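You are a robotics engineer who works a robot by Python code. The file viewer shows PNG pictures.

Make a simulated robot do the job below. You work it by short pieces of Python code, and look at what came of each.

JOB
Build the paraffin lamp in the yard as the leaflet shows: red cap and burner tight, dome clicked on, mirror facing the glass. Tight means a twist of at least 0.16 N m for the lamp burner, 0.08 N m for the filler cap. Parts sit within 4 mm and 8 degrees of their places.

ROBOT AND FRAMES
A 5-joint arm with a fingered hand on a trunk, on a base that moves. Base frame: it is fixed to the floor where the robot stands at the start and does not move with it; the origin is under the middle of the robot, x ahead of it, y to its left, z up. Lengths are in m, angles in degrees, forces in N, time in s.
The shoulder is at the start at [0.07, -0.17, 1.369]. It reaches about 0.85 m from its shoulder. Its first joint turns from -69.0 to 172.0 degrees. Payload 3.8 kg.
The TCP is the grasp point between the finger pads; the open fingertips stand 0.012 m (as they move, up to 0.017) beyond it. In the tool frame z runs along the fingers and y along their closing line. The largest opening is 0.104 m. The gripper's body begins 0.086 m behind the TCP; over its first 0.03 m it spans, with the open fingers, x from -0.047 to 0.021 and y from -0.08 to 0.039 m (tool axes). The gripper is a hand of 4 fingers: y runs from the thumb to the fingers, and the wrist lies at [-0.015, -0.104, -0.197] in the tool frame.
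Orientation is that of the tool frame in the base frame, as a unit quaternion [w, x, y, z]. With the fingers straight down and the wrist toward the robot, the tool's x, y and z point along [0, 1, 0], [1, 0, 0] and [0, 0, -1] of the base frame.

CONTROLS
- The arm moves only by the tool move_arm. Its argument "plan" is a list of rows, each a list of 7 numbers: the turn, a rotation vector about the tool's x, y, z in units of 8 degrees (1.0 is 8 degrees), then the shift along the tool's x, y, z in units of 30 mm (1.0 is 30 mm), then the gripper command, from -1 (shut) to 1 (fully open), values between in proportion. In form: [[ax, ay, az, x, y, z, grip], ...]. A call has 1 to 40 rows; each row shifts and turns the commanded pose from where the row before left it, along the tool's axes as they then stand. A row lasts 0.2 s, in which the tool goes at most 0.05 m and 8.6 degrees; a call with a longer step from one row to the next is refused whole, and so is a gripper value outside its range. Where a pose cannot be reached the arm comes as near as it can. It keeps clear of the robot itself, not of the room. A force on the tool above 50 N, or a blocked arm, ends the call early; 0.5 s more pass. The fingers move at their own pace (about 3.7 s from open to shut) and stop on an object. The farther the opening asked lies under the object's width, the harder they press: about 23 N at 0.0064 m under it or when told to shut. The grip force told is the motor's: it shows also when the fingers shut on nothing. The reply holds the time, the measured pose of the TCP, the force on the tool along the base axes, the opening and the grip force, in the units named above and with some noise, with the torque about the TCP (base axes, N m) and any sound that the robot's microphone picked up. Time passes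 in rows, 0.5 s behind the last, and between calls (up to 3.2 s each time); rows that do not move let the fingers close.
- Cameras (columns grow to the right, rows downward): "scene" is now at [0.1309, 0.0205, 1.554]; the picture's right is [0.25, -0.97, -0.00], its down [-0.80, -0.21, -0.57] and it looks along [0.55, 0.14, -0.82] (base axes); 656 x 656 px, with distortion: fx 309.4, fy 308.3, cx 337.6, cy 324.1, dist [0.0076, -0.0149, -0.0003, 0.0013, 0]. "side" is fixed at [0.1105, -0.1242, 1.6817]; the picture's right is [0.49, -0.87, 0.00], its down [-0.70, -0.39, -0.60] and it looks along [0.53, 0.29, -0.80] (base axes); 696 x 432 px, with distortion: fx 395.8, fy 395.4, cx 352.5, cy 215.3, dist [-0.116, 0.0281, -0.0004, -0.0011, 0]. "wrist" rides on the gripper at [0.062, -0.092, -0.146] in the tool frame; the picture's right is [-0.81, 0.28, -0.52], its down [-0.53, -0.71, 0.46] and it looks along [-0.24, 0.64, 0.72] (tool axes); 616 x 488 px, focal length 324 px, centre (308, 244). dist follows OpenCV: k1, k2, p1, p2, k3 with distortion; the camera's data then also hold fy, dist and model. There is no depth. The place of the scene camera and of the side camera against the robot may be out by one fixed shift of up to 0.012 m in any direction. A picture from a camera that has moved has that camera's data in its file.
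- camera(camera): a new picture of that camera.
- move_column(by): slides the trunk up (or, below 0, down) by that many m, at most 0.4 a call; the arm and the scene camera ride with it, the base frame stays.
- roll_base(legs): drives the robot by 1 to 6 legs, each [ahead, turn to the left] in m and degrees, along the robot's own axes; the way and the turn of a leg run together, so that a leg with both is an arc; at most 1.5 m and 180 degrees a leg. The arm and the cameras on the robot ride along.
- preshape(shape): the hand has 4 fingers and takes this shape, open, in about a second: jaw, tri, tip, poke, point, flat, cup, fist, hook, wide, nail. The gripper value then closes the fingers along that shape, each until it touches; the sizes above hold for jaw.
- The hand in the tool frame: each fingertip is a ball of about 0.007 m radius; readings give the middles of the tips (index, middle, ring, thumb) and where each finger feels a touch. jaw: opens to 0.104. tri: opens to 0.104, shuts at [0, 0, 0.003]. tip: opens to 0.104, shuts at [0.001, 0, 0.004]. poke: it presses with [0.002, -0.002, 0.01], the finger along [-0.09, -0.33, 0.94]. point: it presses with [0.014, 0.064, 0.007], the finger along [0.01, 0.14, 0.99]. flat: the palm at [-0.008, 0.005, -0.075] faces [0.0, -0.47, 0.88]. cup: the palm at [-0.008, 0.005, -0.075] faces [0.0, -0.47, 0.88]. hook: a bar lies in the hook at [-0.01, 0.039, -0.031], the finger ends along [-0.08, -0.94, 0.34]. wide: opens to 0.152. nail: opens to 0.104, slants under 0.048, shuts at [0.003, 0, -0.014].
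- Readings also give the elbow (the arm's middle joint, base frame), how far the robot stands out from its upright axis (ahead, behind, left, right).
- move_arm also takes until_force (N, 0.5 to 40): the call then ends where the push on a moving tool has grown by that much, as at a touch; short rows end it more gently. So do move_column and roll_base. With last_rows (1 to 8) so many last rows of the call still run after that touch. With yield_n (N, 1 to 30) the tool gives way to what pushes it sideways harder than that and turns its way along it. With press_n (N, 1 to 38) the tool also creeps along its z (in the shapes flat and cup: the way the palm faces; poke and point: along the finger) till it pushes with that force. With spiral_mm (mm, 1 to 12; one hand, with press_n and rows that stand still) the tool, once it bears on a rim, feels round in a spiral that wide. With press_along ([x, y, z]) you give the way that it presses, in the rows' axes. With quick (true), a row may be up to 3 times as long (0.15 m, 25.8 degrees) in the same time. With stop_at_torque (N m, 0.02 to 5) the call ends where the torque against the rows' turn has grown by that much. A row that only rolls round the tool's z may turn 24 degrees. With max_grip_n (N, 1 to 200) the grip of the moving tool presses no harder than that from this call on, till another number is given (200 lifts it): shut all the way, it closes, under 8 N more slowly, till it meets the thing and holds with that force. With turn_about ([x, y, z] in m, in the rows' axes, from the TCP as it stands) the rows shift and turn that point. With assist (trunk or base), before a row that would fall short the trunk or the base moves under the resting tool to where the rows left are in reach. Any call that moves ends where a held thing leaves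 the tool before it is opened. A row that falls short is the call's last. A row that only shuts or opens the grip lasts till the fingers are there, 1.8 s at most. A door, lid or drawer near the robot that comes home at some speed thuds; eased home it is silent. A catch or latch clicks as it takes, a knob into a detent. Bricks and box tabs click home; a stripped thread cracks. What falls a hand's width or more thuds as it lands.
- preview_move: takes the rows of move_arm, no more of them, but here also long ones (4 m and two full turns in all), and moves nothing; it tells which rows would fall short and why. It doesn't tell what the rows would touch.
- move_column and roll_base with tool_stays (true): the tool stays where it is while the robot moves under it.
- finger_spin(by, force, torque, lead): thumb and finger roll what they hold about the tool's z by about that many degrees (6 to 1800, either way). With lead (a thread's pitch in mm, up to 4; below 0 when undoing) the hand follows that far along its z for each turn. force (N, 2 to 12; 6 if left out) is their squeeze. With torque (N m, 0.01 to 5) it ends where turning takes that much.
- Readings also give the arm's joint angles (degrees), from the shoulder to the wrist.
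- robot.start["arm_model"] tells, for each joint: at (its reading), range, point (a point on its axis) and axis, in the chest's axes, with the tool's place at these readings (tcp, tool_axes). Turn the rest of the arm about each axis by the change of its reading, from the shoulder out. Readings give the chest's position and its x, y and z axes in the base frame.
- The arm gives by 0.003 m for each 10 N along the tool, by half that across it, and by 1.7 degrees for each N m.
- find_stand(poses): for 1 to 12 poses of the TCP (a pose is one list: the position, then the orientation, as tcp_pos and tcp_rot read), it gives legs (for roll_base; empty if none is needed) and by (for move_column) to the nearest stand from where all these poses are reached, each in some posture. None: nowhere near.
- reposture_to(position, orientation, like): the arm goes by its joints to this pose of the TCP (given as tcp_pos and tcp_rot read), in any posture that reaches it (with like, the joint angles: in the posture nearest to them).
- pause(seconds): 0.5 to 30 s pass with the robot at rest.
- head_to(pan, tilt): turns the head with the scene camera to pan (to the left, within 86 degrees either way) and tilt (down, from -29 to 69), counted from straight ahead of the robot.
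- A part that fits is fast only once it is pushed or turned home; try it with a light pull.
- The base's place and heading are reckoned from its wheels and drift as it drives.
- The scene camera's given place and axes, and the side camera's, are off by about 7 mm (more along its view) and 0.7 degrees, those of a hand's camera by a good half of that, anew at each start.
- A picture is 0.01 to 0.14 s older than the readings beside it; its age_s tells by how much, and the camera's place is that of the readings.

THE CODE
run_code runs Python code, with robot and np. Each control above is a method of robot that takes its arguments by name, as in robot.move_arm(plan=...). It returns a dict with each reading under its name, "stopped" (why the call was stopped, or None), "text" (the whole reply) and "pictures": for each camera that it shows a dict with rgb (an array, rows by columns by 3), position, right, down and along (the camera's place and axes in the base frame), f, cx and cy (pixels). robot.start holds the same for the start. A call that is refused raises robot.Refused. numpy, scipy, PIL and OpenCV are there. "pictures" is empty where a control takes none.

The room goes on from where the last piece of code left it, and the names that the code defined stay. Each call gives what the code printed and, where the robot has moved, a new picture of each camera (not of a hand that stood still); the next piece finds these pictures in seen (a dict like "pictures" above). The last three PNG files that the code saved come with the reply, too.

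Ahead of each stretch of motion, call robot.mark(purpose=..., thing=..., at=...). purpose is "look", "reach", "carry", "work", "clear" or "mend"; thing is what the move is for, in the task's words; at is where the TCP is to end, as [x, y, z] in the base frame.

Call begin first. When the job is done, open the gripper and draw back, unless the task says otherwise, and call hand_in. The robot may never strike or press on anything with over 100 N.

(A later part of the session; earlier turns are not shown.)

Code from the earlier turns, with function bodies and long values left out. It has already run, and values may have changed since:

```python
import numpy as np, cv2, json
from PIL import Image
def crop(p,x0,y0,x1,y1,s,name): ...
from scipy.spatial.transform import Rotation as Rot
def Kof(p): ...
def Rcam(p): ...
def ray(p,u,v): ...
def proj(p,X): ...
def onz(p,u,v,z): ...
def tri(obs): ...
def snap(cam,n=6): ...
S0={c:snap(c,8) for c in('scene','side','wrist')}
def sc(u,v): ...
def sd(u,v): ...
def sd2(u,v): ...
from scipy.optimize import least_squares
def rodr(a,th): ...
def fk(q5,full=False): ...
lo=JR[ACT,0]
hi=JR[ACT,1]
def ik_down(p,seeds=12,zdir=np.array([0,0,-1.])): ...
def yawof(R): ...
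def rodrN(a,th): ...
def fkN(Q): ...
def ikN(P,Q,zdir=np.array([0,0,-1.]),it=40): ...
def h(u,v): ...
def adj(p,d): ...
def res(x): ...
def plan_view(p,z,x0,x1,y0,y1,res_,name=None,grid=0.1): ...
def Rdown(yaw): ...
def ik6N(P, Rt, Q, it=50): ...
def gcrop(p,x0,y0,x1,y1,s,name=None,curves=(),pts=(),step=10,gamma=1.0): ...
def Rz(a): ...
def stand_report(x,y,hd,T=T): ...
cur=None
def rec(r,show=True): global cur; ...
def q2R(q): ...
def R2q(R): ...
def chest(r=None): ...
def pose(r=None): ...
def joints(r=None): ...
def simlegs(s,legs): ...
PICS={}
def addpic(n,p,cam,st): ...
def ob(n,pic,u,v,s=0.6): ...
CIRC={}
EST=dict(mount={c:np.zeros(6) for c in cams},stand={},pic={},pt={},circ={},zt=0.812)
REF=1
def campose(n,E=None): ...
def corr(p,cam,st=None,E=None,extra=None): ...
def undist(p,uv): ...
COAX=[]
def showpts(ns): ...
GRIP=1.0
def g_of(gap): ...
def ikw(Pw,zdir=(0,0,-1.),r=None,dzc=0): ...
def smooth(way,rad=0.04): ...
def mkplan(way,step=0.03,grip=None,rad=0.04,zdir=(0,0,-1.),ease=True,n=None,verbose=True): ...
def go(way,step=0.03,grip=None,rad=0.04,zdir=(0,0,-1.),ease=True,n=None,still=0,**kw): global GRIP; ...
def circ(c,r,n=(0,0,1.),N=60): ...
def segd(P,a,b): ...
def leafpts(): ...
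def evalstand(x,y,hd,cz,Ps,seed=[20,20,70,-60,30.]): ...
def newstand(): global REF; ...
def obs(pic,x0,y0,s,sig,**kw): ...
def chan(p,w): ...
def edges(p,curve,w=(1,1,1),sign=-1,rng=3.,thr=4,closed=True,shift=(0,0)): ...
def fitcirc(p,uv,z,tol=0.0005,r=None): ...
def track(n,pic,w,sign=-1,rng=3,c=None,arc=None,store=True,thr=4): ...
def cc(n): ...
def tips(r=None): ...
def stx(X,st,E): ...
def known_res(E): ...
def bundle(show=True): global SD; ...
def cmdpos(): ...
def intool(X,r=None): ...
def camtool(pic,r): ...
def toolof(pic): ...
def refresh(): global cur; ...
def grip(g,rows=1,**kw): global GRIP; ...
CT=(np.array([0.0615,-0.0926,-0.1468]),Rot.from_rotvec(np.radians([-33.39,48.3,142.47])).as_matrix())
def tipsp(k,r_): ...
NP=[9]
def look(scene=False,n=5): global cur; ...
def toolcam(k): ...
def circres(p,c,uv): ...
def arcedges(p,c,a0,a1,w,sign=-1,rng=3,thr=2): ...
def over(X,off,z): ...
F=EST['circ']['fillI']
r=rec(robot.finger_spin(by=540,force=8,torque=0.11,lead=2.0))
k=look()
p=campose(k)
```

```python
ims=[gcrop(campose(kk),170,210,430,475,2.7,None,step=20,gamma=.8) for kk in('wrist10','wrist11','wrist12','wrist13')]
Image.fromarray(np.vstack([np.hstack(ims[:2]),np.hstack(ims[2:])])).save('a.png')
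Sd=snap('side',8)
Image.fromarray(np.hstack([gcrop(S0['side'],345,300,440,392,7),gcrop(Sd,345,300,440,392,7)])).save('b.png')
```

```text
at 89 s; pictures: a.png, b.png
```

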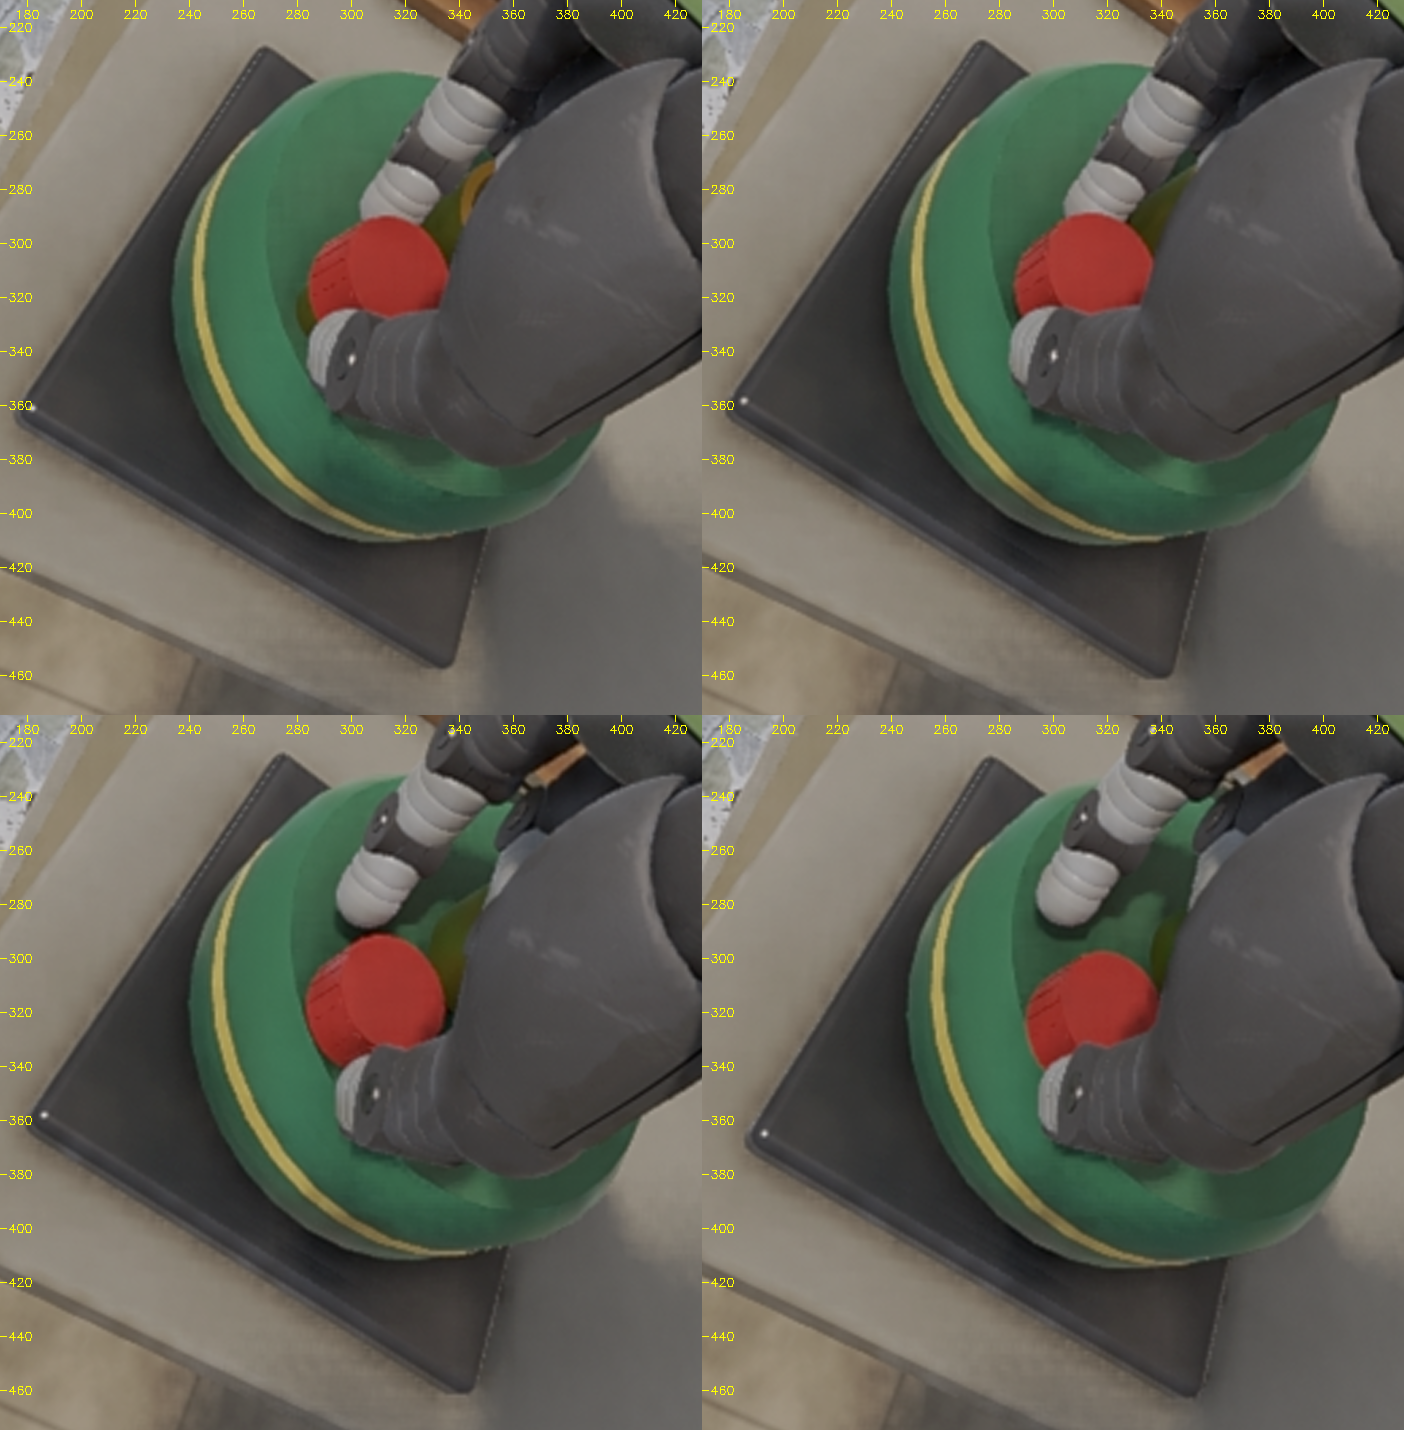

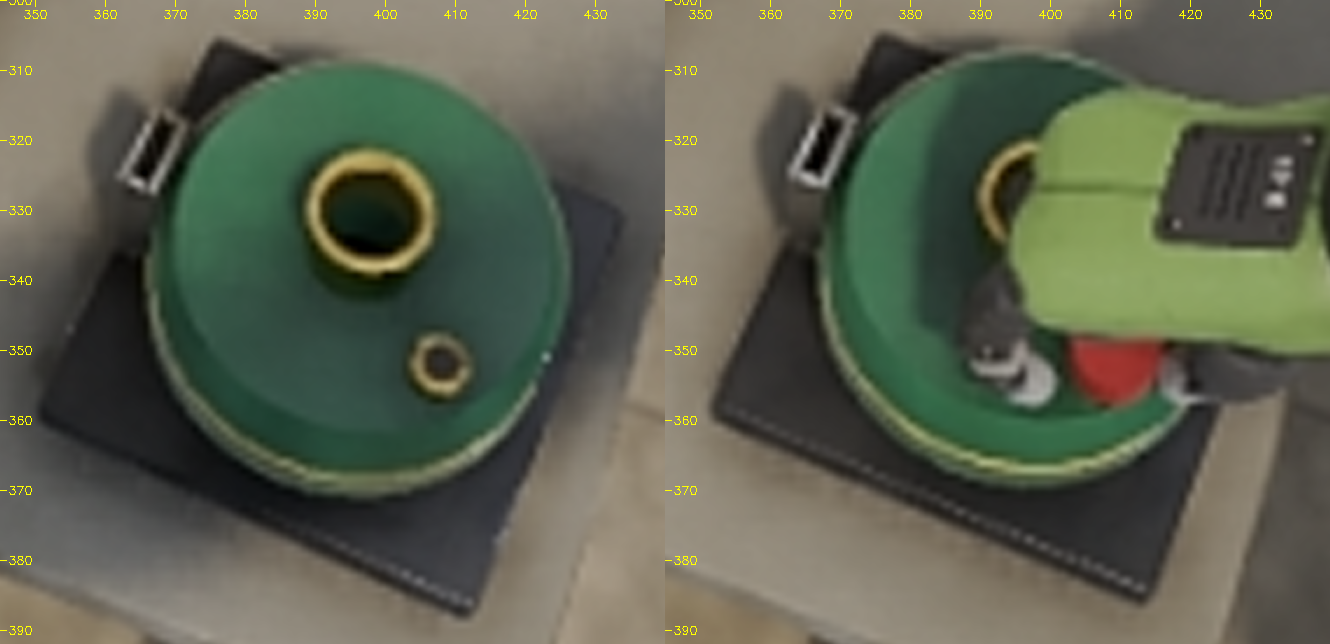

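```python
R13=cur
tc=toolcam('wrist13');FL=np.array([-1,1,-1.])
print('index pred',proj(tc,np.array(R13['fingertips'][0])*FL),'thumb',proj(tc,np.array(R13['fingertips'][3])*FL))
def fitcap(kk,zb,x0,y0,show=None):
    tc=toolcam(kk)
    for it in range(2):
        eT=arcedges(tc,[x0,y0,zb+.0158,.0123],0,135,(1,-1,0),rng=4);eB=arcedges(tc,[x0,y0,zb,.0123],150,235,(1,-1,0),rng=4)
        s=least_squares(lambda x:np.r_[circres(tc,np.array([x[0],x[1],zb+x[2],x[3]]),eT),circres(tc,np.array([x[0],x[1],zb,x[3]]),eB),(x[3]-0.0123)/0.0002],[x0,y0,.016,.0123],x_scale=1e-3,loss='soft_l1');x0,y0=s.x[:2]
    print(kk,s.x,np.std(s.fun));return s.x
for kk,zt_,x0,y0 in(('wrist12',0.9152,0.003,0),('wrist13',0.9128,0.006,-0.003)):
    x=fitcap(kk,0.899-zt_,x0,y0)
gcrop(tc,270,240,380,380,8,'a.png',[circ([x[0],x[1],0.899-zt_],x[3]),circ([x[0],x[1],0.899-zt_+x[2]],x[3])]+[circ(np.array(f)*FL,.007,np.array(f)*FL-tc['position']) for f in R13['fingertips']],gamma=.7);
```

```text
index pred [[305.3093 273.645 ]] thumb [[308.4423 346.8895]]
wrist12 [ 0.0045 -0.0005  0.0156  0.0124] 0.17845571838087962
wrist13 [ 0.0084 -0.0026  0.0146  0.0121] 0.6471705428407233
at 89 s; pictures: a.png
```

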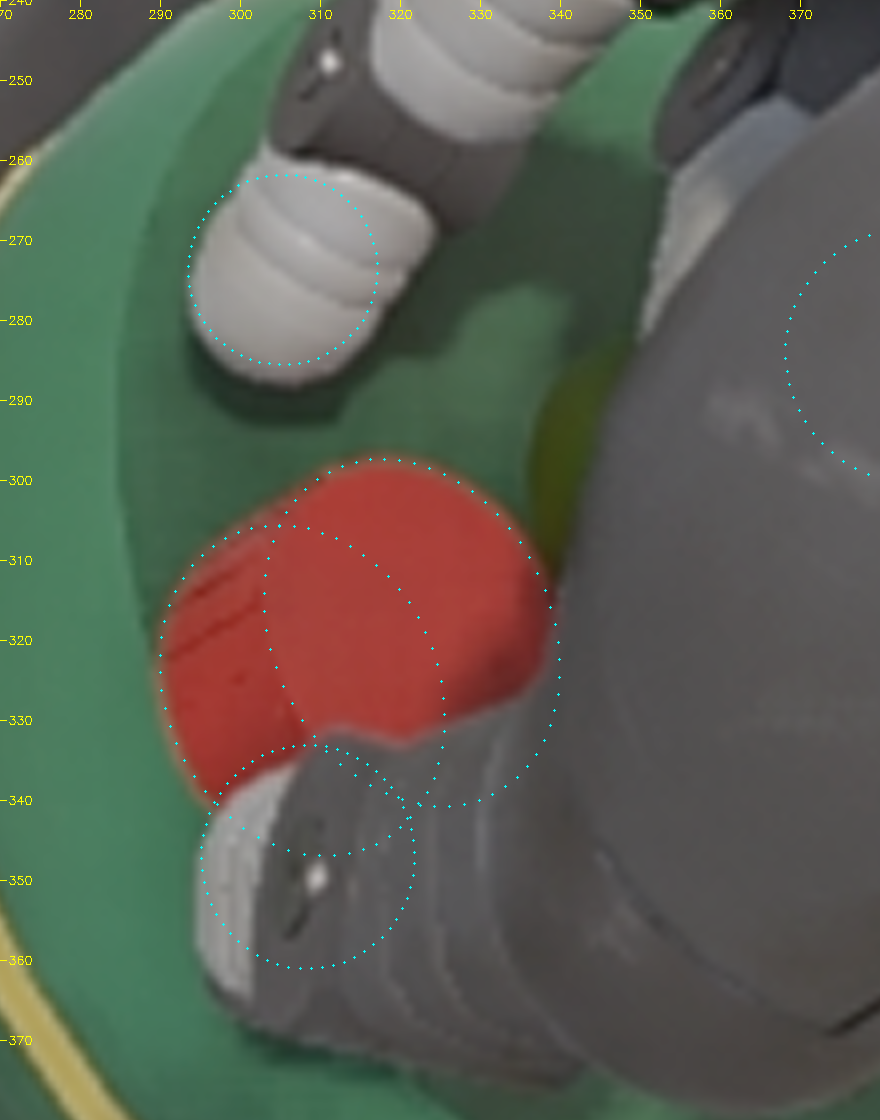

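```python
p,R=pose();tg=p+R@np.array([-0.007,-0.001,-0.001])
robot.mark(purpose='mend',thing='red cap',at=tg.tolist())
go([tg],n=2,ease=False)
k=look();x=fitcap(k,0.899-pose()[0][2],0.001,0);tc=toolcam(k)
gcrop(tc,270,240,380,380,8,'a.png',[circ([x[0],x[1],0.899-pose()[0][2]],x[3])]+[circ(np.array(f)*FL,.007,np.array(f)*FL-tc['position']) for f in cur['fingertips']],gamma=.7);
```

```text
rows 2 end q [-23.   9. 132. -73.  13.] yaw 98.1
t: 90.0 | tcp_pos: [0.3751, -0.1076, 0.9142] | tcp_rot: [-0.001, -0.071, 0.998, 0.001] | wrist_force: [-5.7, -1.8, -0.2] | ft_torque: [-0.02, 0.02, 0.05] | finger_gap: 0.0183 | gripper_force: 8.5 | shape: tip | fingertips: [[-0.0002, 0.0184, 0.0044], [-0.0085, -0.0023, -0.0487], [-0.0246, -0.0069, -0.057], [0.0018, -0.0154, 0.0028]] | touch: [[-0.0013, 0.0137, 0.004], -, -, [0.0, -0.0103, 0.0036]] | joint angles: [-23.1, 8.4, 0.0, 132.0, 0.0, -72.2, 13.1] | joints allow a turn about the tool's z of: [0.0, 0.0] | robot x, y, heading: [0.2846, -0.4967, 105.3] | chest position: [0.2811, -0.4936, 1.3696] | head pan, tilt: [-25.0, 50.0]
   stopped: None err mm [-1.4 -0.5  0.6] z axis [-0.0021  0.0019 -1.    ] yaw 98.1
wrist14 tool by camera [ 0.3739 -0.106   0.9134] z [-0.0007  0.0034 -1.    ] yaw 98.2
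wrist14 [ 0.0032 -0.0026  0.0151  0.0123] 0.7921140672569837
at 90 s; pictures: scene, wrist, side, a.png
```

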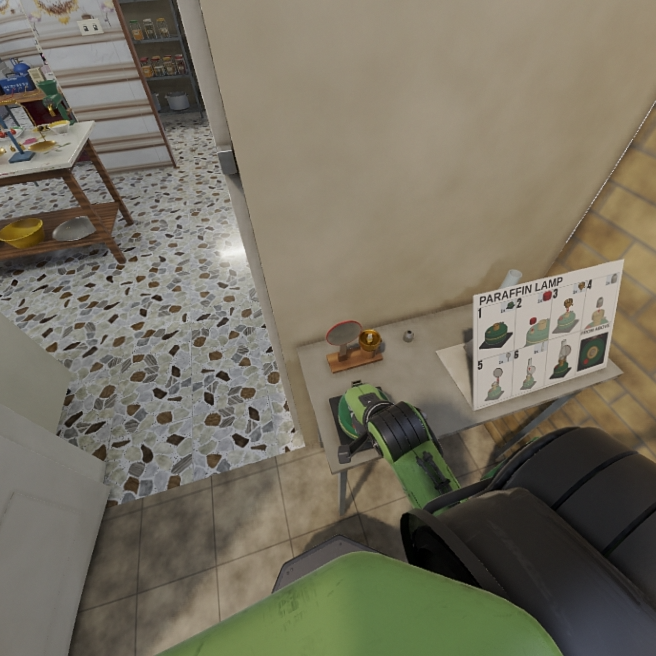

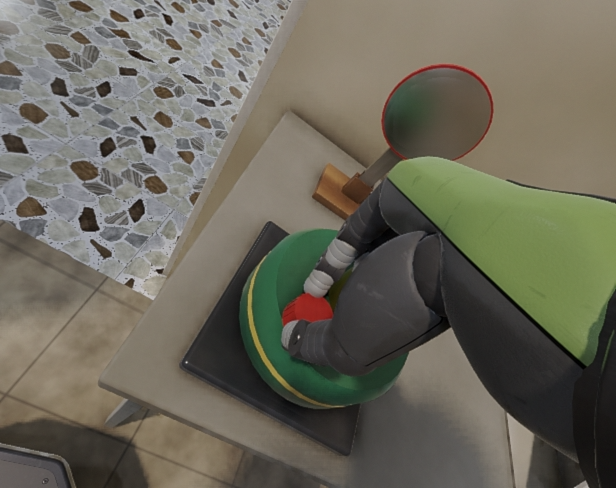

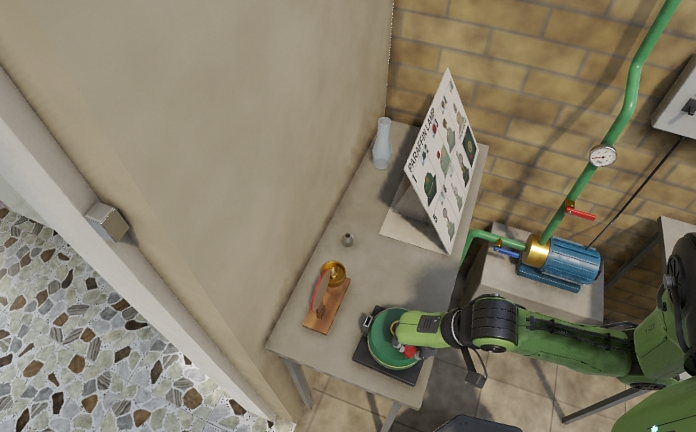

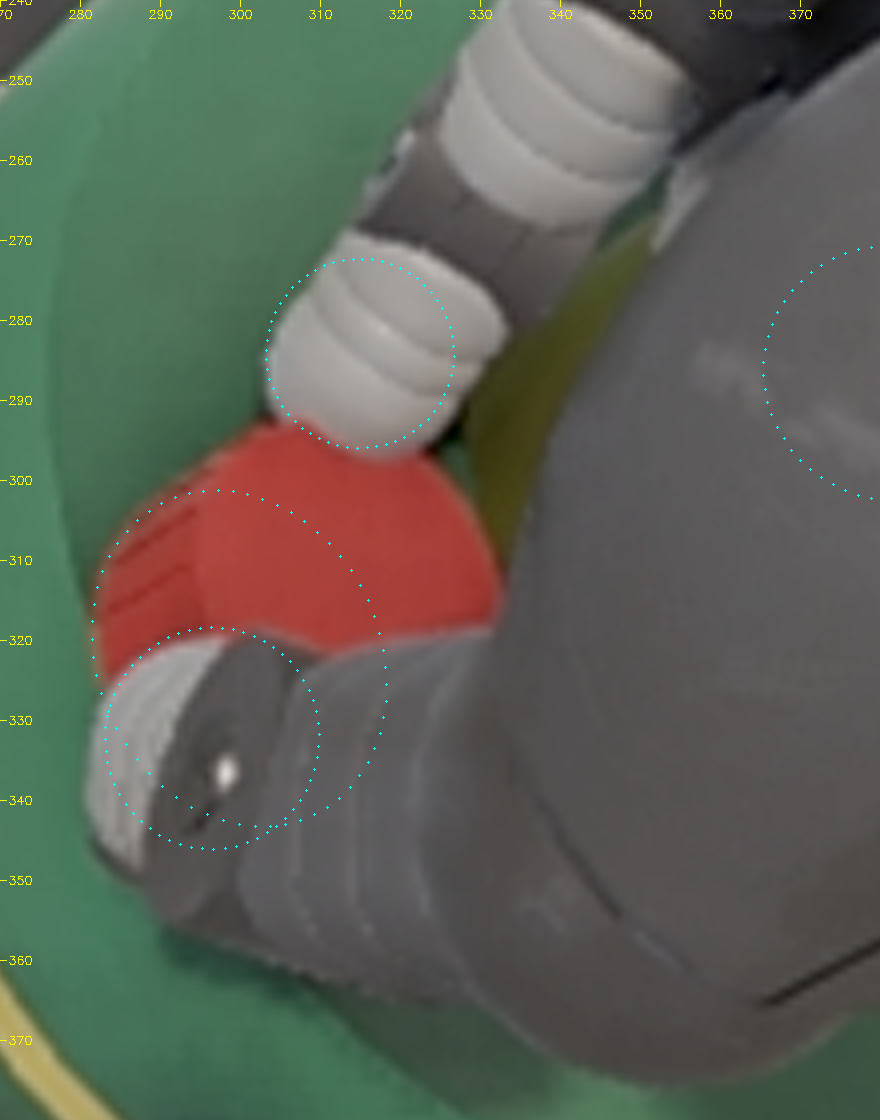

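```python
# looser pose prior per picture: the readings carry about 1 mm of noise
import types
co=bundle.__code__
def patch(co):
    cs=[]
    for c in co.co_consts:
        if isinstance(c,types.CodeType): c=patch(c)
        elif c==(.0003,.0003,.0003,.06,.06,.06): c=(.0009,.0009,.0009,.11,.11,.11);print('patched')
        cs.append(c)
    return co.replace(co_consts=tuple(cs))
bundle.__code__=patch(co)
LATE={kk:PICS.pop(kk) for kk in('wrist13','wrist14')}
for kk,o in(('wrist10',dict(plateNL=(264,44),plateNR=(22,410),plateFR=(452,668))),('wrist11',dict(plateNL=(983-702,38),plateNR=(734-702,402),plateFR=(1173-702,679))),('wrist12',dict(plateNL=(282,752-715),plateNR=(34,1116-715),plateFR=(473,1394-715)))): obs(kk,170,210,2.7,1,**o)
for kk,a,b,c_ in(('wrist10',(290,120),(103,387),(311,203)),('wrist11',(297,118),(105,385),(317,202)),('wrist12',(297,118),(105,384),(317,202))): obs(kk,0,0,1,1.5,tabNL=a,tabNR=b,woodNR=c_)
bundle(False)
N=EST['circ']['neckO'];print(N,EST['circ']['fillO'])
ims=[]
for kk,box in(('wrist9',(200,235,375,420)),('wrist10',(225,230,400,415)),('wrist2',(45,303,220,488)),('wrist3',(110,303,285,488))):
    ims.append(gcrop(campose(kk),*box,4,None,[circ([N[0],N[1],0.893],0.052),circ([N[0],N[1],0.857],0.0635),circ([N[0],N[1],0.902],0.018),cc('neckO'),cc('fillO')],step=20,gamma=.8))
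Image.fromarray(np.vstack([np.hstack(ims[:2]),np.hstack(ims[2:])])).save('a.png')
```

```text
patched
[ 0.3988 -0.0706  0.9221  0.0182] [ 0.3734 -0.1067  0.9073  0.0079]
at 90 s; pictures: a.png
```

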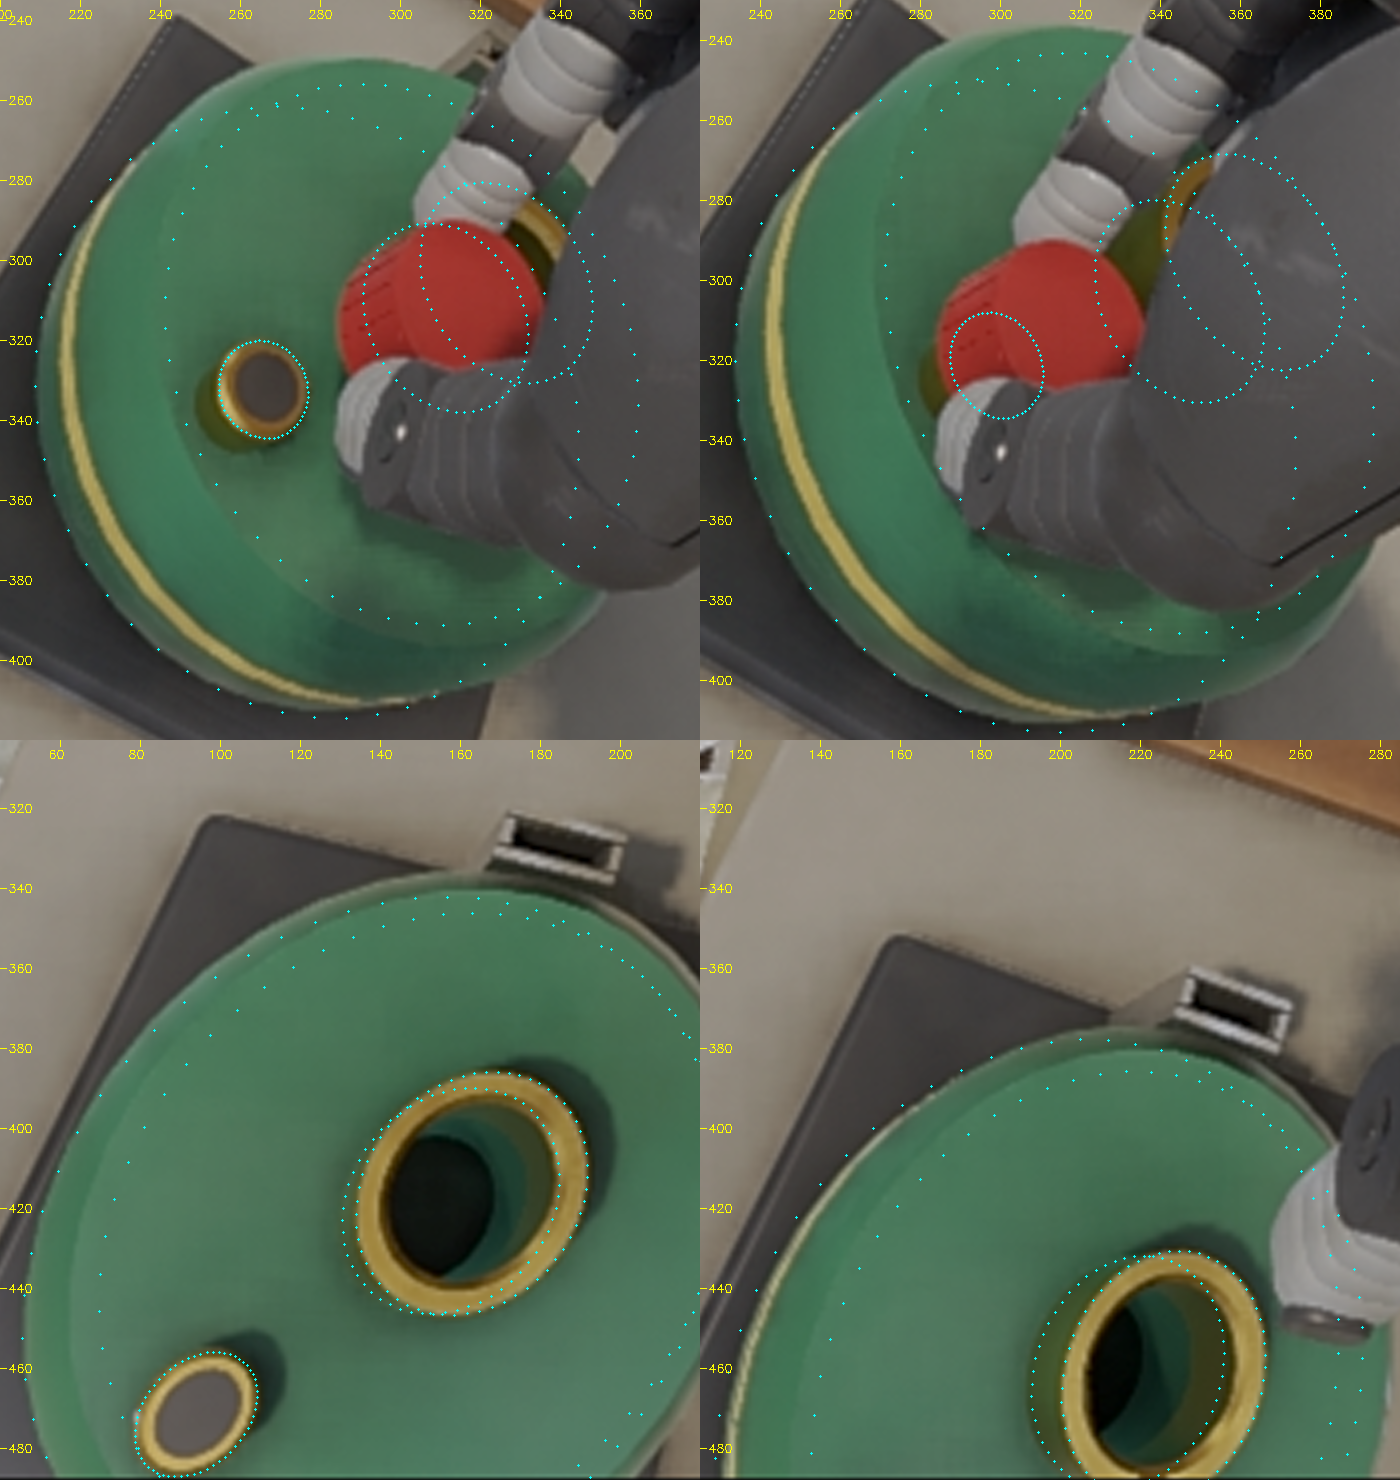

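```python
LUM=(.3,.59,.11)
track('topE','wrist2',LUM,sign=0,c=[N[0],N[1],0.894,0.056],arc=(40,210),thr=0.8,rng=2.5)
track('topE','wrist3',LUM,sign=0,arc=(60,180),thr=0.8,rng=2.5)
for kk in('wrist9','wrist10','wrist11','wrist12'):
    track('topE',kk,LUM,sign=0,arc=(85,330),thr=0.8,rng=2.5)
    track('bandL',kk,(1,0,0),sign=-1,c=[N[0],N[1],0.861,0.064],arc=(175,290),rng=3)
    track('bandU',kk,(1,0,0),sign=1,c=[N[0],N[1],0.867,0.064],arc=(175,290),rng=3)
COAX+=[('topE','neckO',[0,1]),('bandL','neckO',[0,1]),('bandL','bandU',[0,1,3])]
track('neckO','wrist9',(1,0,0),arc=(20,55),store=False)
bundle()
for kk in('wrist11','wrist12'):
    p=campose(kk);F=EST['circ']['fillI']
    zb=0.903 if kk=='wrist11' else 0.897
    for it in range(2):
        eT=arcedges(p,[F[0],F[1],zb+.0158,.0123],10,145,(1,-1,0),rng=5);eB=arcedges(p,[F[0],F[1],zb,.0123],160,245,(1,-1,0),rng=5)
        s=least_squares(lambda x:np.r_[circres(p,np.array([x[0],x[1],x[2]+.0157,.0123]),eT),circres(p,np.array([x[0],x[1],x[2],.0123]),eB),(x[:2]-F[:2])/0.0003],[F[0],F[1],zb],x_scale=1e-3,loss='soft_l1');zb=s.x[2]
    print(kk,s.x,np.std(s.fun),EST['pic'][kk])
```

```text
topE wrist2 [ 0.3993 -0.0704  0.894   0.0564] 24
  topE wrist3 [ 0.3995 -0.0701  0.894   0.056 ] 24
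  topE wrist9 [ 0.3999 -0.0687  0.894   0.0566] 36
  bandL wrist9 [ 0.3964 -0.0752  0.861   0.0598] 21
  bandU wrist9 [ 0.3938 -0.0803  0.867   0.0549] 6
  topE wrist10 [ 0.4    -0.0685  0.894   0.0566] 37
  bandL wrist10 [ 0.3955 -0.0764  0.861   0.0589] 23
  bandU wrist10 [ 0.3926 -0.0815  0.867   0.0545] 6
  topE wrist11 [ 0.4012 -0.0677  0.894   0.058 ] 24
  bandL wrist11 [ 0.3953 -0.0766  0.861   0.059 ] 23
Traceback (most recent call last):
  File "code37", line 8, in <module>
    track('bandU',kk,(1,0,0),sign=1,c=[N[0],N[1],0.867,0.064],arc=(175,290),rng=3)
    ~~~~~^^^^^^^^^^^^^^^^^^^^^^^^^^^^^^^^^^^^^^^^^^^^^^^^^^^^^^^^^^^^^^^^^^^^^^^^^
  File "code17", line 46, in track
    c,uv=fitcirc(p,uv,c[2],tol,r0)
         ~~~~~~~^^^^^^^^^^^^^^^^^^
  File "code17", line 36, in fitcirc
    m=best[1];s=np.linalg.lstsq(np.c_[2*X[m],np.ones(m.sum())],(X[m]**2).sum(1),rcond=None)[0]
      ~~~~^^^
TypeError: 'NoneType' object is not subscriptable
at 90 s; pictures: none, as the robot has not moved
```

```python
for n in('bandL','bandU'): CIRC.pop(n,None);EST['circ'].pop(n,None)
track('topE','wrist12',LUM,sign=0,arc=(120,330),thr=0.8,rng=2.5)
for kk in('wrist9','wrist10','wrist11','wrist12'):
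    cL=track('bandL',kk,(1,0,0),sign=-1,c=[N[0],N[1],0.8625,0.064],arc=(175,290),rng=3)
    track('bandU',kk,(1,0,0),sign=1,c=cL+[0,0,0.009,0],arc=(175,290),rng=2.5)
COAX+=[('topE','neckO',[0,1]),('bandL','neckO',[0,1]),('bandL','bandU',[0,1,3])]
bundle()
def capworld(p,F,zb):
    for it in range(3):
        eT=arcedges(p,[F[0],F[1],zb+.0158,.0123],10,145,(1,-1,0),rng=5);eB=arcedges(p,[F[0],F[1],zb,.0123],160,245,(1,-1,0),rng=5)
        s=least_squares(lambda x:np.r_[circres(p,np.array([x[0],x[1],x[2]+.0157,.0123]),eT),circres(p,np.array([x[0],x[1],x[2],.0123]),eB),(x[:2]-F[:2])/0.0003],[F[0],F[1],zb],x_scale=1e-3,loss='soft_l1');zb=s.x[2]
    return s.x,np.std(s.fun)
F=EST['circ']['fillI']
for kk,zb in(('wrist11',.903),('wrist12',.897)): print(kk,capworld(campose(kk),F,zb),EST['pic'][kk])
```

```text
topE wrist12 [ 0.4003 -0.0678  0.894   0.0569] 33
  bandL wrist9 [ 0.3957 -0.0764  0.8625  0.059 ] 22
  bandU wrist9 [ 0.3915 -0.0837  0.8715  0.0528] 7
  bandL wrist10 [ 0.395  -0.0773  0.8625  0.0585] 23
  bandU wrist10 [ 0.3911 -0.0839  0.8715  0.0537] 7
  bandL wrist11 [ 0.3947 -0.0775  0.8625  0.0586] 23
  bandU wrist11 [ 0.3907 -0.0844  0.8715  0.0537] 5
  bandL wrist12 [ 0.3949 -0.0776  0.8625  0.0587] 22
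  bandU wrist12 [ 0.3909 -0.084   0.8715  0.0538] 4
cost 241.3 zt 0.8200 (0.5) stand {0: array([-0.0149,  0.0006,  0.9971]), 1: array([ 0.0007,  0.0003, -0.1106])} 
mount {'scene': array([ 0.01  ,  0.0061,  0.0023,  0.0018, -0.3775, -0.3217]), 'side': array([ 0.0058, -0.0031, -0.0022,  0.1021,  0.3152,  0.1388]), 'wrist': array([-0.0015, -0.0012,  0.0025,  0.1765, -0.1507, -0.1582])} 
bad [('scene0', 'plateNR', [0.1, 1.7]), ('side0', 'tabNL', [-0.4, -1.6]), ('wrist9', 'bandU', 0.73), ('wrist11', 'topE', 0.74)]
 circ neckO [ 0.3981 -0.0718  0.9256  0.0179] [0.9 0.9 1.7 0.1]
 circ fillO [ 0.3733 -0.1072  0.908   0.0078] [0.9 1.  1.4 0.1]
 circ burnO [0.4566 0.1202 0.9002 0.0295] [1.1 1.5 2.7 0.4]
 circ domeT [0.5865 0.1577 0.8544 0.0095] [1.2 0.9 2.1 0.1]
 circ fillI [ 0.3733 -0.1071  0.9086  0.0055] [0.9 1.  1.4 0.1]
 circ topE [ 0.3985 -0.0717  0.8988  0.0554] [0.9 0.9 1.3 0.2]
 circ bandL [ 0.3958 -0.0762  0.8597  0.0585] [1.2 1.8 2.8 0.8]
 circ bandU [ 0.396  -0.0763  0.8633  0.0581] [1.2 1.8 2.9 0.8]
wrist11 (array([ 0.373 , -0.1068,  0.9043]), np.float64(1.3520909335066906)) [-0.0008  0.0005  0.0015 -0.0635 -0.1268 -0.0598]
wrist12 (array([ 0.3734, -0.1072,  0.9   ]), np.float64(0.18916686132102345)) [ 0.0008 -0.001   0.0012  0.1247  0.0941 -0.0289]
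at 90 s; pictures: none, as the robot has not moved
```

```python
for n in('bandL','bandU'): CIRC.pop(n,None);EST['circ'].pop(n,None)
def look(scene=False,n=4,add=False):
    global cur
    k='wrist%d'%NP[0];p=snap('wrist',n);a,R=toolof(p)
    if not cur.get('fused'):
        a2,R2_=pose();a=(a+a2)/2;R=Rot.from_matrix([R,R2_]).mean().as_matrix()
        cur=dict(cur,tcp_pos=a.tolist(),tcp_rot=R2q(R),fused=True)
    a,R=pose();M=R@CT[1];p.update(position=a+R@CT[0],right=M[:,0],down=M[:,1],along=M[:,2])
    LATE[k]=(p,'wrist',REF);print(k,'tool',a,'z',R[:,2],'yaw %.1f'%yawof(R))
    if add: PICS[k]=LATE[k]
    NP[0]+=1;return k
def cam(k): return campose(k) if k in PICS else corr(*LATE[k])
def toolcam(k):
    p0=(PICS.get(k) or LATE[k])[0];a,R=toolof(p0);q=dict(corr(p0,'wrist',REF));F_=np.diag([-1,1,-1.])
    q['position']=F_@R.T@(q['position']-a)
    for n in('right','down','along'): q[n]=F_@R.T@q[n]
    return q
grip(g_of(0.031),2)
p,R=pose();tg=p+R@np.array([-0.003,0.0005,0]);tg[2]=0.9118
go([tg],n=2,ease=False,until_force=3)
k=look();x=fitcap(k,0.8965-pose()[0][2],0.001,0);tc=toolcam(k)
gcrop(tc,270,240,380,380,8,'a.png',[circ([x[0],x[1],0.8965-pose()[0][2]],x[3])]+[circ(np.array(f)*FL,.007,np.array(f)*FL-tc['position']) for f in cur['fingertips']],gamma=.7);
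```

```text
t: 91.9 | tcp_pos: [0.3773, -0.1074, 0.9125] | tcp_rot: [0.0, -0.072, 0.997, 0.001] | wrist_force: [-0.6, 0.7, 0.4] | mean force: [-1.57, -0.15, -0.06] | ft_torque: [0.01, 0.01, 0.07] | finger_gap: 0.0295 | gripper_force: 0.0 | shape: tip | fingertips: [[0.0016, 0.0222, 0.0036], [-0.0085, -0.0043, -0.0485], [-0.0249, -0.0066, -0.055], [0.0012, -0.0219, 0.0026]] | joint angles: [-23.2, 8.5, 0.0, 132.0, 0.0, -72.2, 13.0] | joints allow a turn about the tool's z of: [0.0, 0.0] | robot x, y, heading: [0.2846, -0.4967, 105.2] | chest position: [0.2826, -0.4933, 1.3715] | head pan, tilt: [-25.0, 50.0]
   stopped: None
rows 2 end q [-23.   9. 132. -72.  14.] yaw 97.7
t: 92.7 | tcp_pos: [0.3801, -0.1061, 0.913] | tcp_rot: [-0.001, -0.066, 0.998, 0.001] | wrist_force: [-0.3, 0.1, 0.2] | ft_torque: [0.02, 0.0, -0.01] | finger_gap: 0.0295 | gripper_force: 0.1 | shape: tip | fingertips: [[0.0016, 0.0222, 0.0036], [-0.0085, -0.0043, -0.0485], [-0.0253, -0.0068, -0.055], [0.0012, -0.0219, 0.0026]] | joint angles: [-23.3, 9.2, 0.0, 131.8, 0.0, -72.1, 14.2] | joints allow a turn about the tool's z of: [0.0, 0.0] | robot x, y, heading: [0.2846, -0.4967, 105.3] | chest position: [0.2827, -0.4934, 1.3715] | head pan, tilt: [-25.0, 50.0]
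   stopped: None err mm [-0.1  0.4  1.2] z axis [-0.0021  0.0019 -1.    ] yaw 97.6
wrist15 tool [ 0.3795 -0.1066  0.9128] z [-0.002  0.001 -1.   ] yaw 97.6
wrist15 [-0.0003 -0.0001  0.0158  0.0124] 0.20318322166458958
at 93 s; pictures: scene, wrist, side, a.png
```

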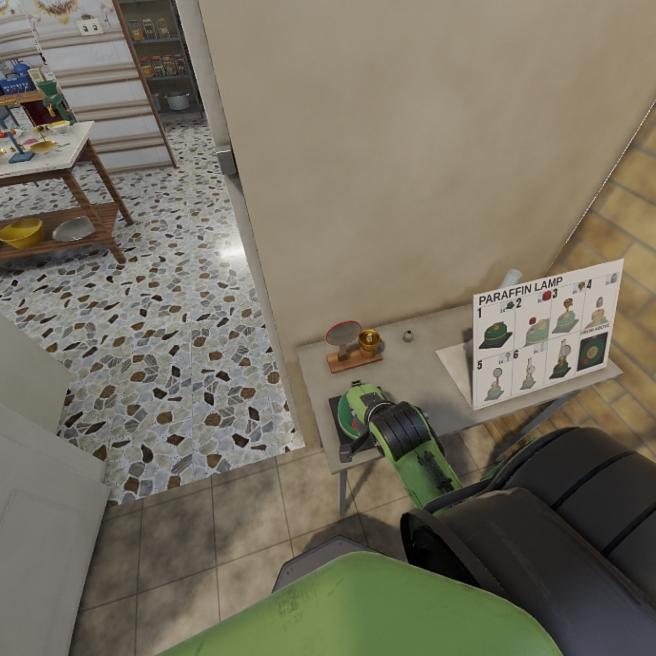

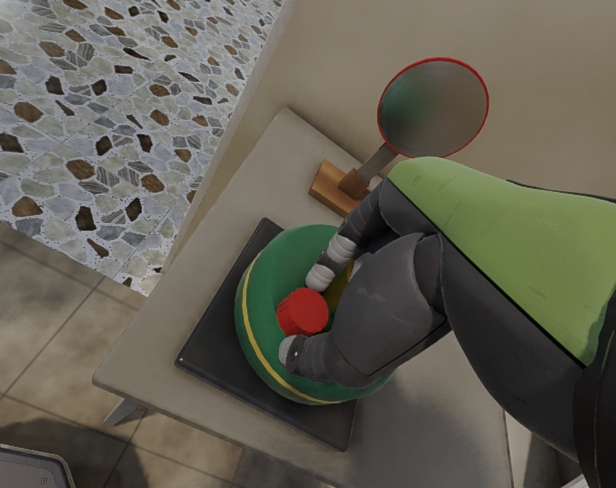

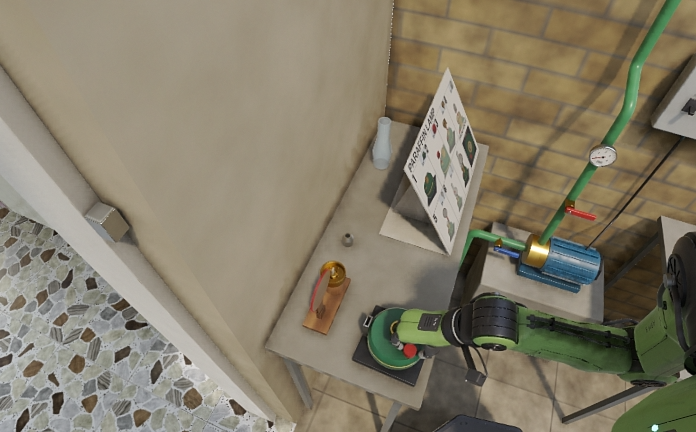

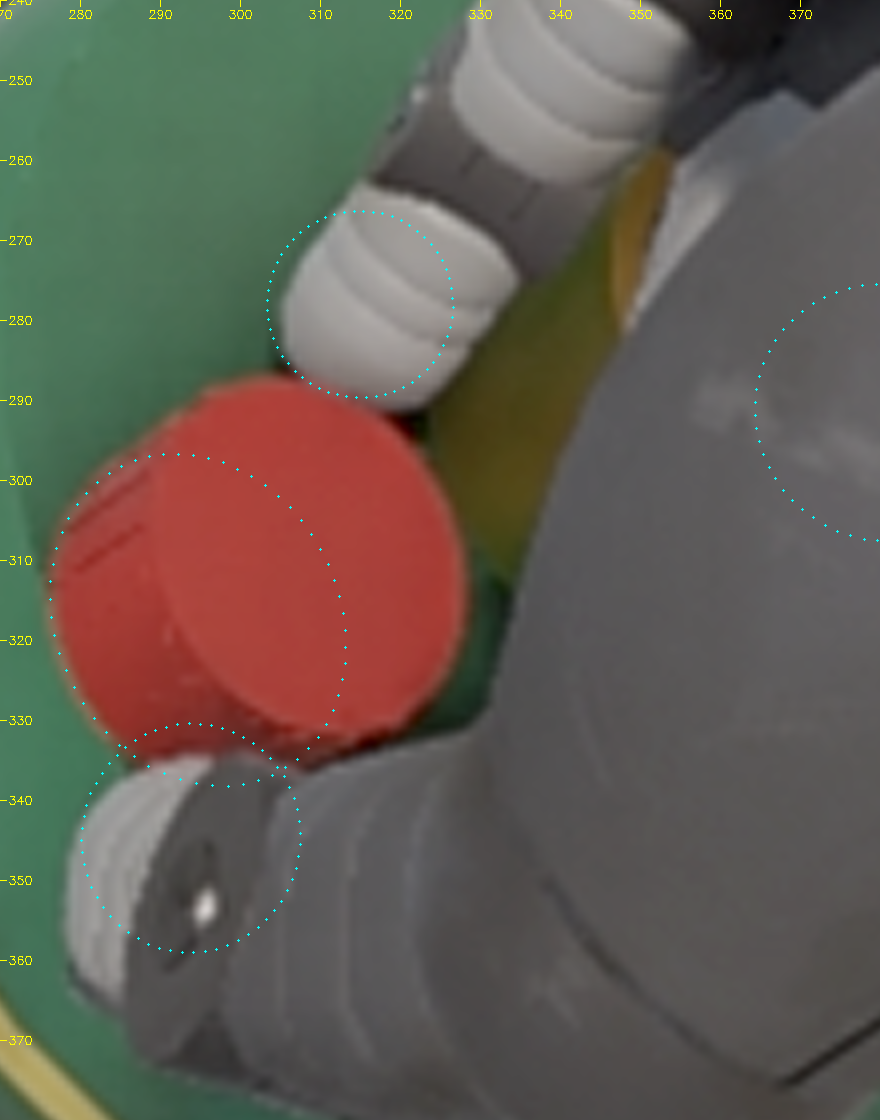

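```python
robot.mark(purpose='work',thing='red cap',at=pose()[0].tolist())
def spin(**kw):
    global GRIP
    r=rec(robot.finger_spin(**kw));print('   stopped:',r['stopped']);GRIP=g_of(r['finger_gap']+0.001);return r
spin(by=180,force=11,torque=0.11,lead=2.0)
k=look();x=fitcap(k,0.8965-pose()[0][2],0.001,0);tc=toolcam(k)
gcrop(tc,270,240,380,380,7,'a.png',[circ([x[0],x[1],0.8965-pose()[0][2]],x[3])],gamma=.7);
```

```text
t: 104.8 | tcp_pos: [0.381, -0.1062, 0.9117] | tcp_rot: [-0.001, -0.065, 0.998, 0.001] | wrist_force: [1.2, -1.7, -1.0] | mean force: [0.63, -0.5, 0.14] | ft_torque: [-0.06, 0.06, 0.0] | finger_gap: 0.0223 | gripper_force: 6.2 | shape: tip | fingertips: [[-0.0001, 0.0196, 0.0039], [-0.0096, -0.0026, -0.0566], [-0.0248, -0.0052, -0.0641], [0.0, -0.0168, 0.0031]] | touch: [[0.0014, 0.0141, 0.0044], -, -, [0.0006, -0.0108, 0.003]] | joint angles: [-23.2, 9.3, 0.0, 131.7, 0.0, -71.9, 14.4] | robot x, y, heading: [0.2846, -0.4967, 105.3] | chest position: [0.2829, -0.4934, 1.3715] | head pan, tilt: [-25.0, 50.0] | fingers rolled: 65.0 | strokes: 2 | stopped: the wrist has no room to roll
   stopped: the wrist has no room to roll
wrist16 tool [ 0.3803 -0.1065  0.9118] z [-0.0024  0.0024 -1.    ] yaw 97.5
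wrist16 [-0.0013 -0.0008  0.0149  0.0126] 0.7230841627054919
at 105 s; pictures: scene, wrist, side, a.png
```

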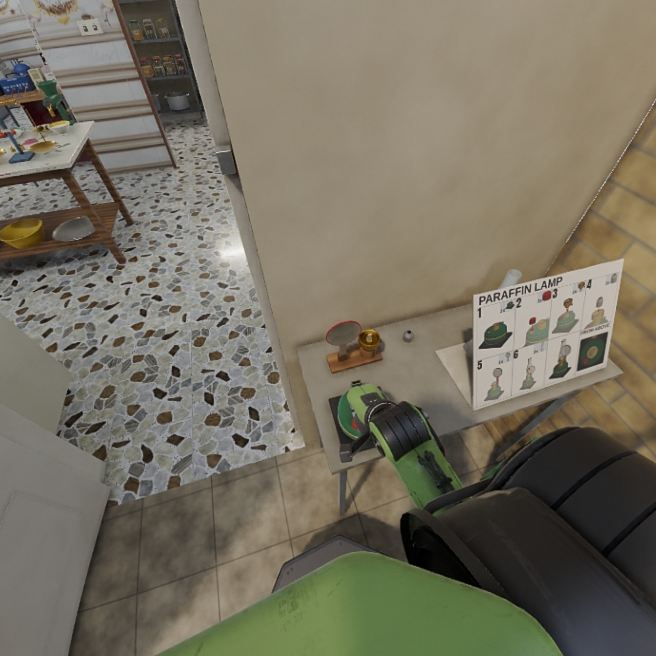

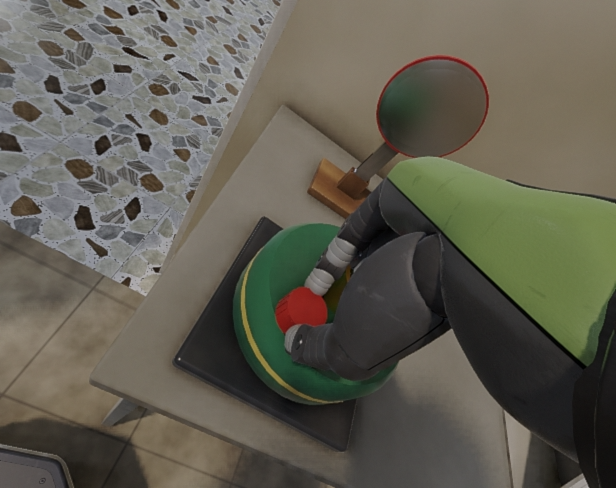

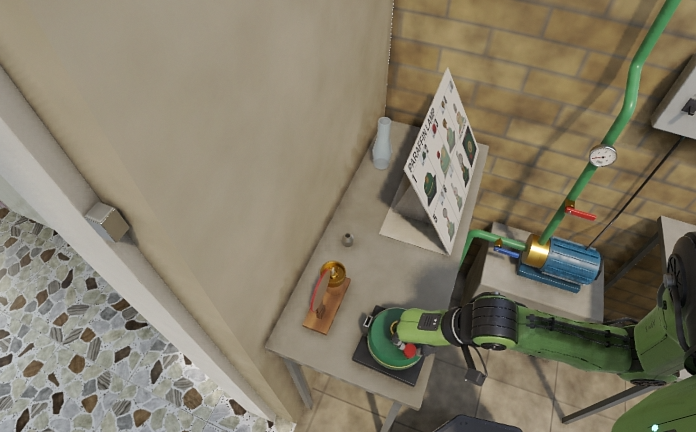

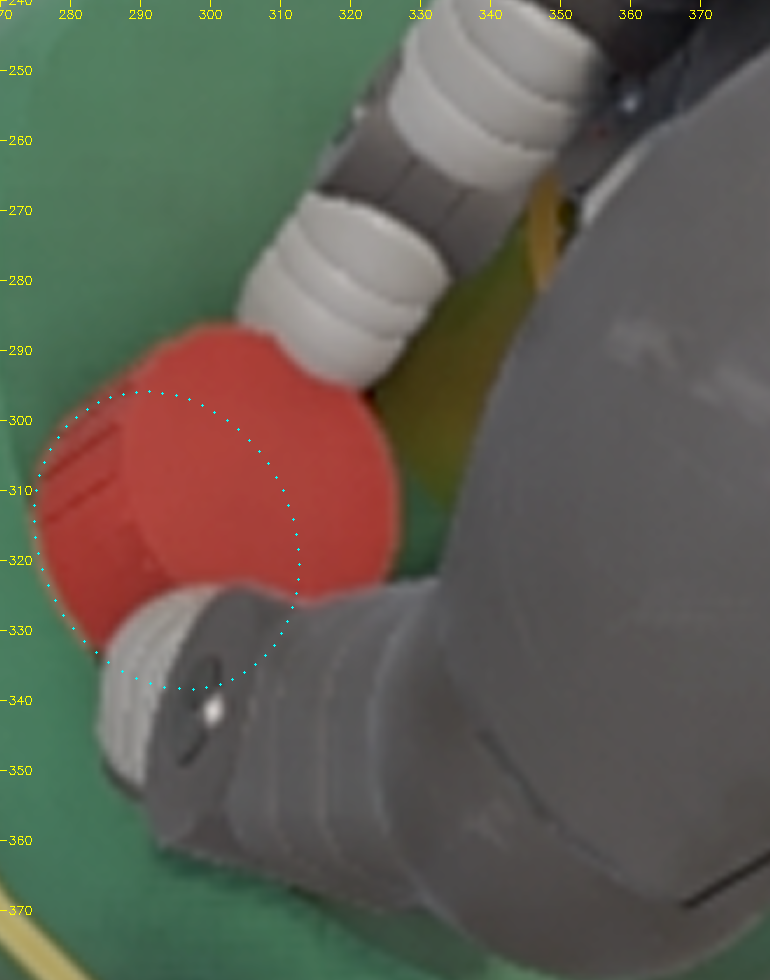

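```python
def iky(Pc,yaw,piv,q=None):
    # pivot (tool frame) at world point Pc, pinch line level at the given yaw; the lean about it is free
    cp,cR=chest();qq=joints();p,R=pose();off=cR.T@(p-cp)-fk(qq)[0];q=qq if q is None else q
    yd=cR.T@np.array([np.cos(np.radians(yaw)),np.sin(np.radians(yaw)),0]);Pt=cR.T@(Pc-cp)-off
    def f(q):
        a,M=fk(q);return np.r_[(a+M@piv-Pt)*5,M[:,1]-yd]
    s=least_squares(f,q,bounds=(lo,hi));a,M=fk(s.x)
    return s.x,s.cost<1e-8,cR@(a+off)+cp,cR@M
def rows_of(poses,g):
    p,R=pose();rows=[]
    for Pi,Ri in poses:
        rows.append([float(v) for v in(*(np.degrees(Rot.from_matrix(R.T@Ri).as_rotvec())/8),*(R.T@(Pi-p)/0.03),g)]);p,R=Pi,Ri
    return rows
def twistplan(dyaw,piv,stepdeg=4,Pc=None,g=None,verbose=True):
    p,R=pose();piv=np.array(piv,float);P0=p+R@piv;Pc=P0 if Pc is None else np.array(Pc);n=max(1,int(np.ceil(abs(dyaw)/stepdeg)));q=None;ps=[]
    for i in range(1,n+1):
        q,ok,a,M=iky(P0+(Pc-P0)*i/n,yawof(R)+dyaw*i/n,piv,q);assert ok,q;ps.append((a,M))
    if verbose: print('twist end q',q.round(0),'lean %.1f'%np.degrees(np.arcsin(M[2,0])),'yaw %.1f'%yawof(M))
    return rows_of(ps,GRIP if g is None else g)
PIV=[0,0.0005,0.0037]
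for d in(25,15,-10,-20): pl=twistplan(d,PIV);print(np.round(pl[0],3))
print(robot.preview_move(plan=twistplan(20,PIV,g=g_of(0.031)))['text'])
```

```text
twist end q [-24.   6. 132. -68. -19.] lean -16.7 yaw 122.5
[ 0.01  -0.304 -0.447  0.004  0.     0.    -0.552]
twist end q [-23.   7. 132. -71.  -5.] lean -9.8 yaw 112.5
[ 0.009 -0.319 -0.469  0.004  0.     0.    -0.552]
twist end q [-24.  11. 132. -70.  28.] lean 7.1 yaw 87.5
[ 0.01   0.27   0.417 -0.004  0.     0.    -0.552]
twist end q [-27.  13. 131. -65.  43.] lean 15.7 yaw 77.5
[ 0.007  0.327  0.5   -0.004 -0.     0.    -0.552]
twist end q [-24.   6. 132. -70. -12.] lean -13.1 yaw 117.5
every row is in reach
fingertips at the last pose, as now bent (base frame): [[0.371, -0.089, 0.908], [0.377, -0.111, 0.97], [0.39, -0.106, 0.98], [0.388, -0.121, 0.909]]
at 105 s; pictures: scene, wrist, side
```

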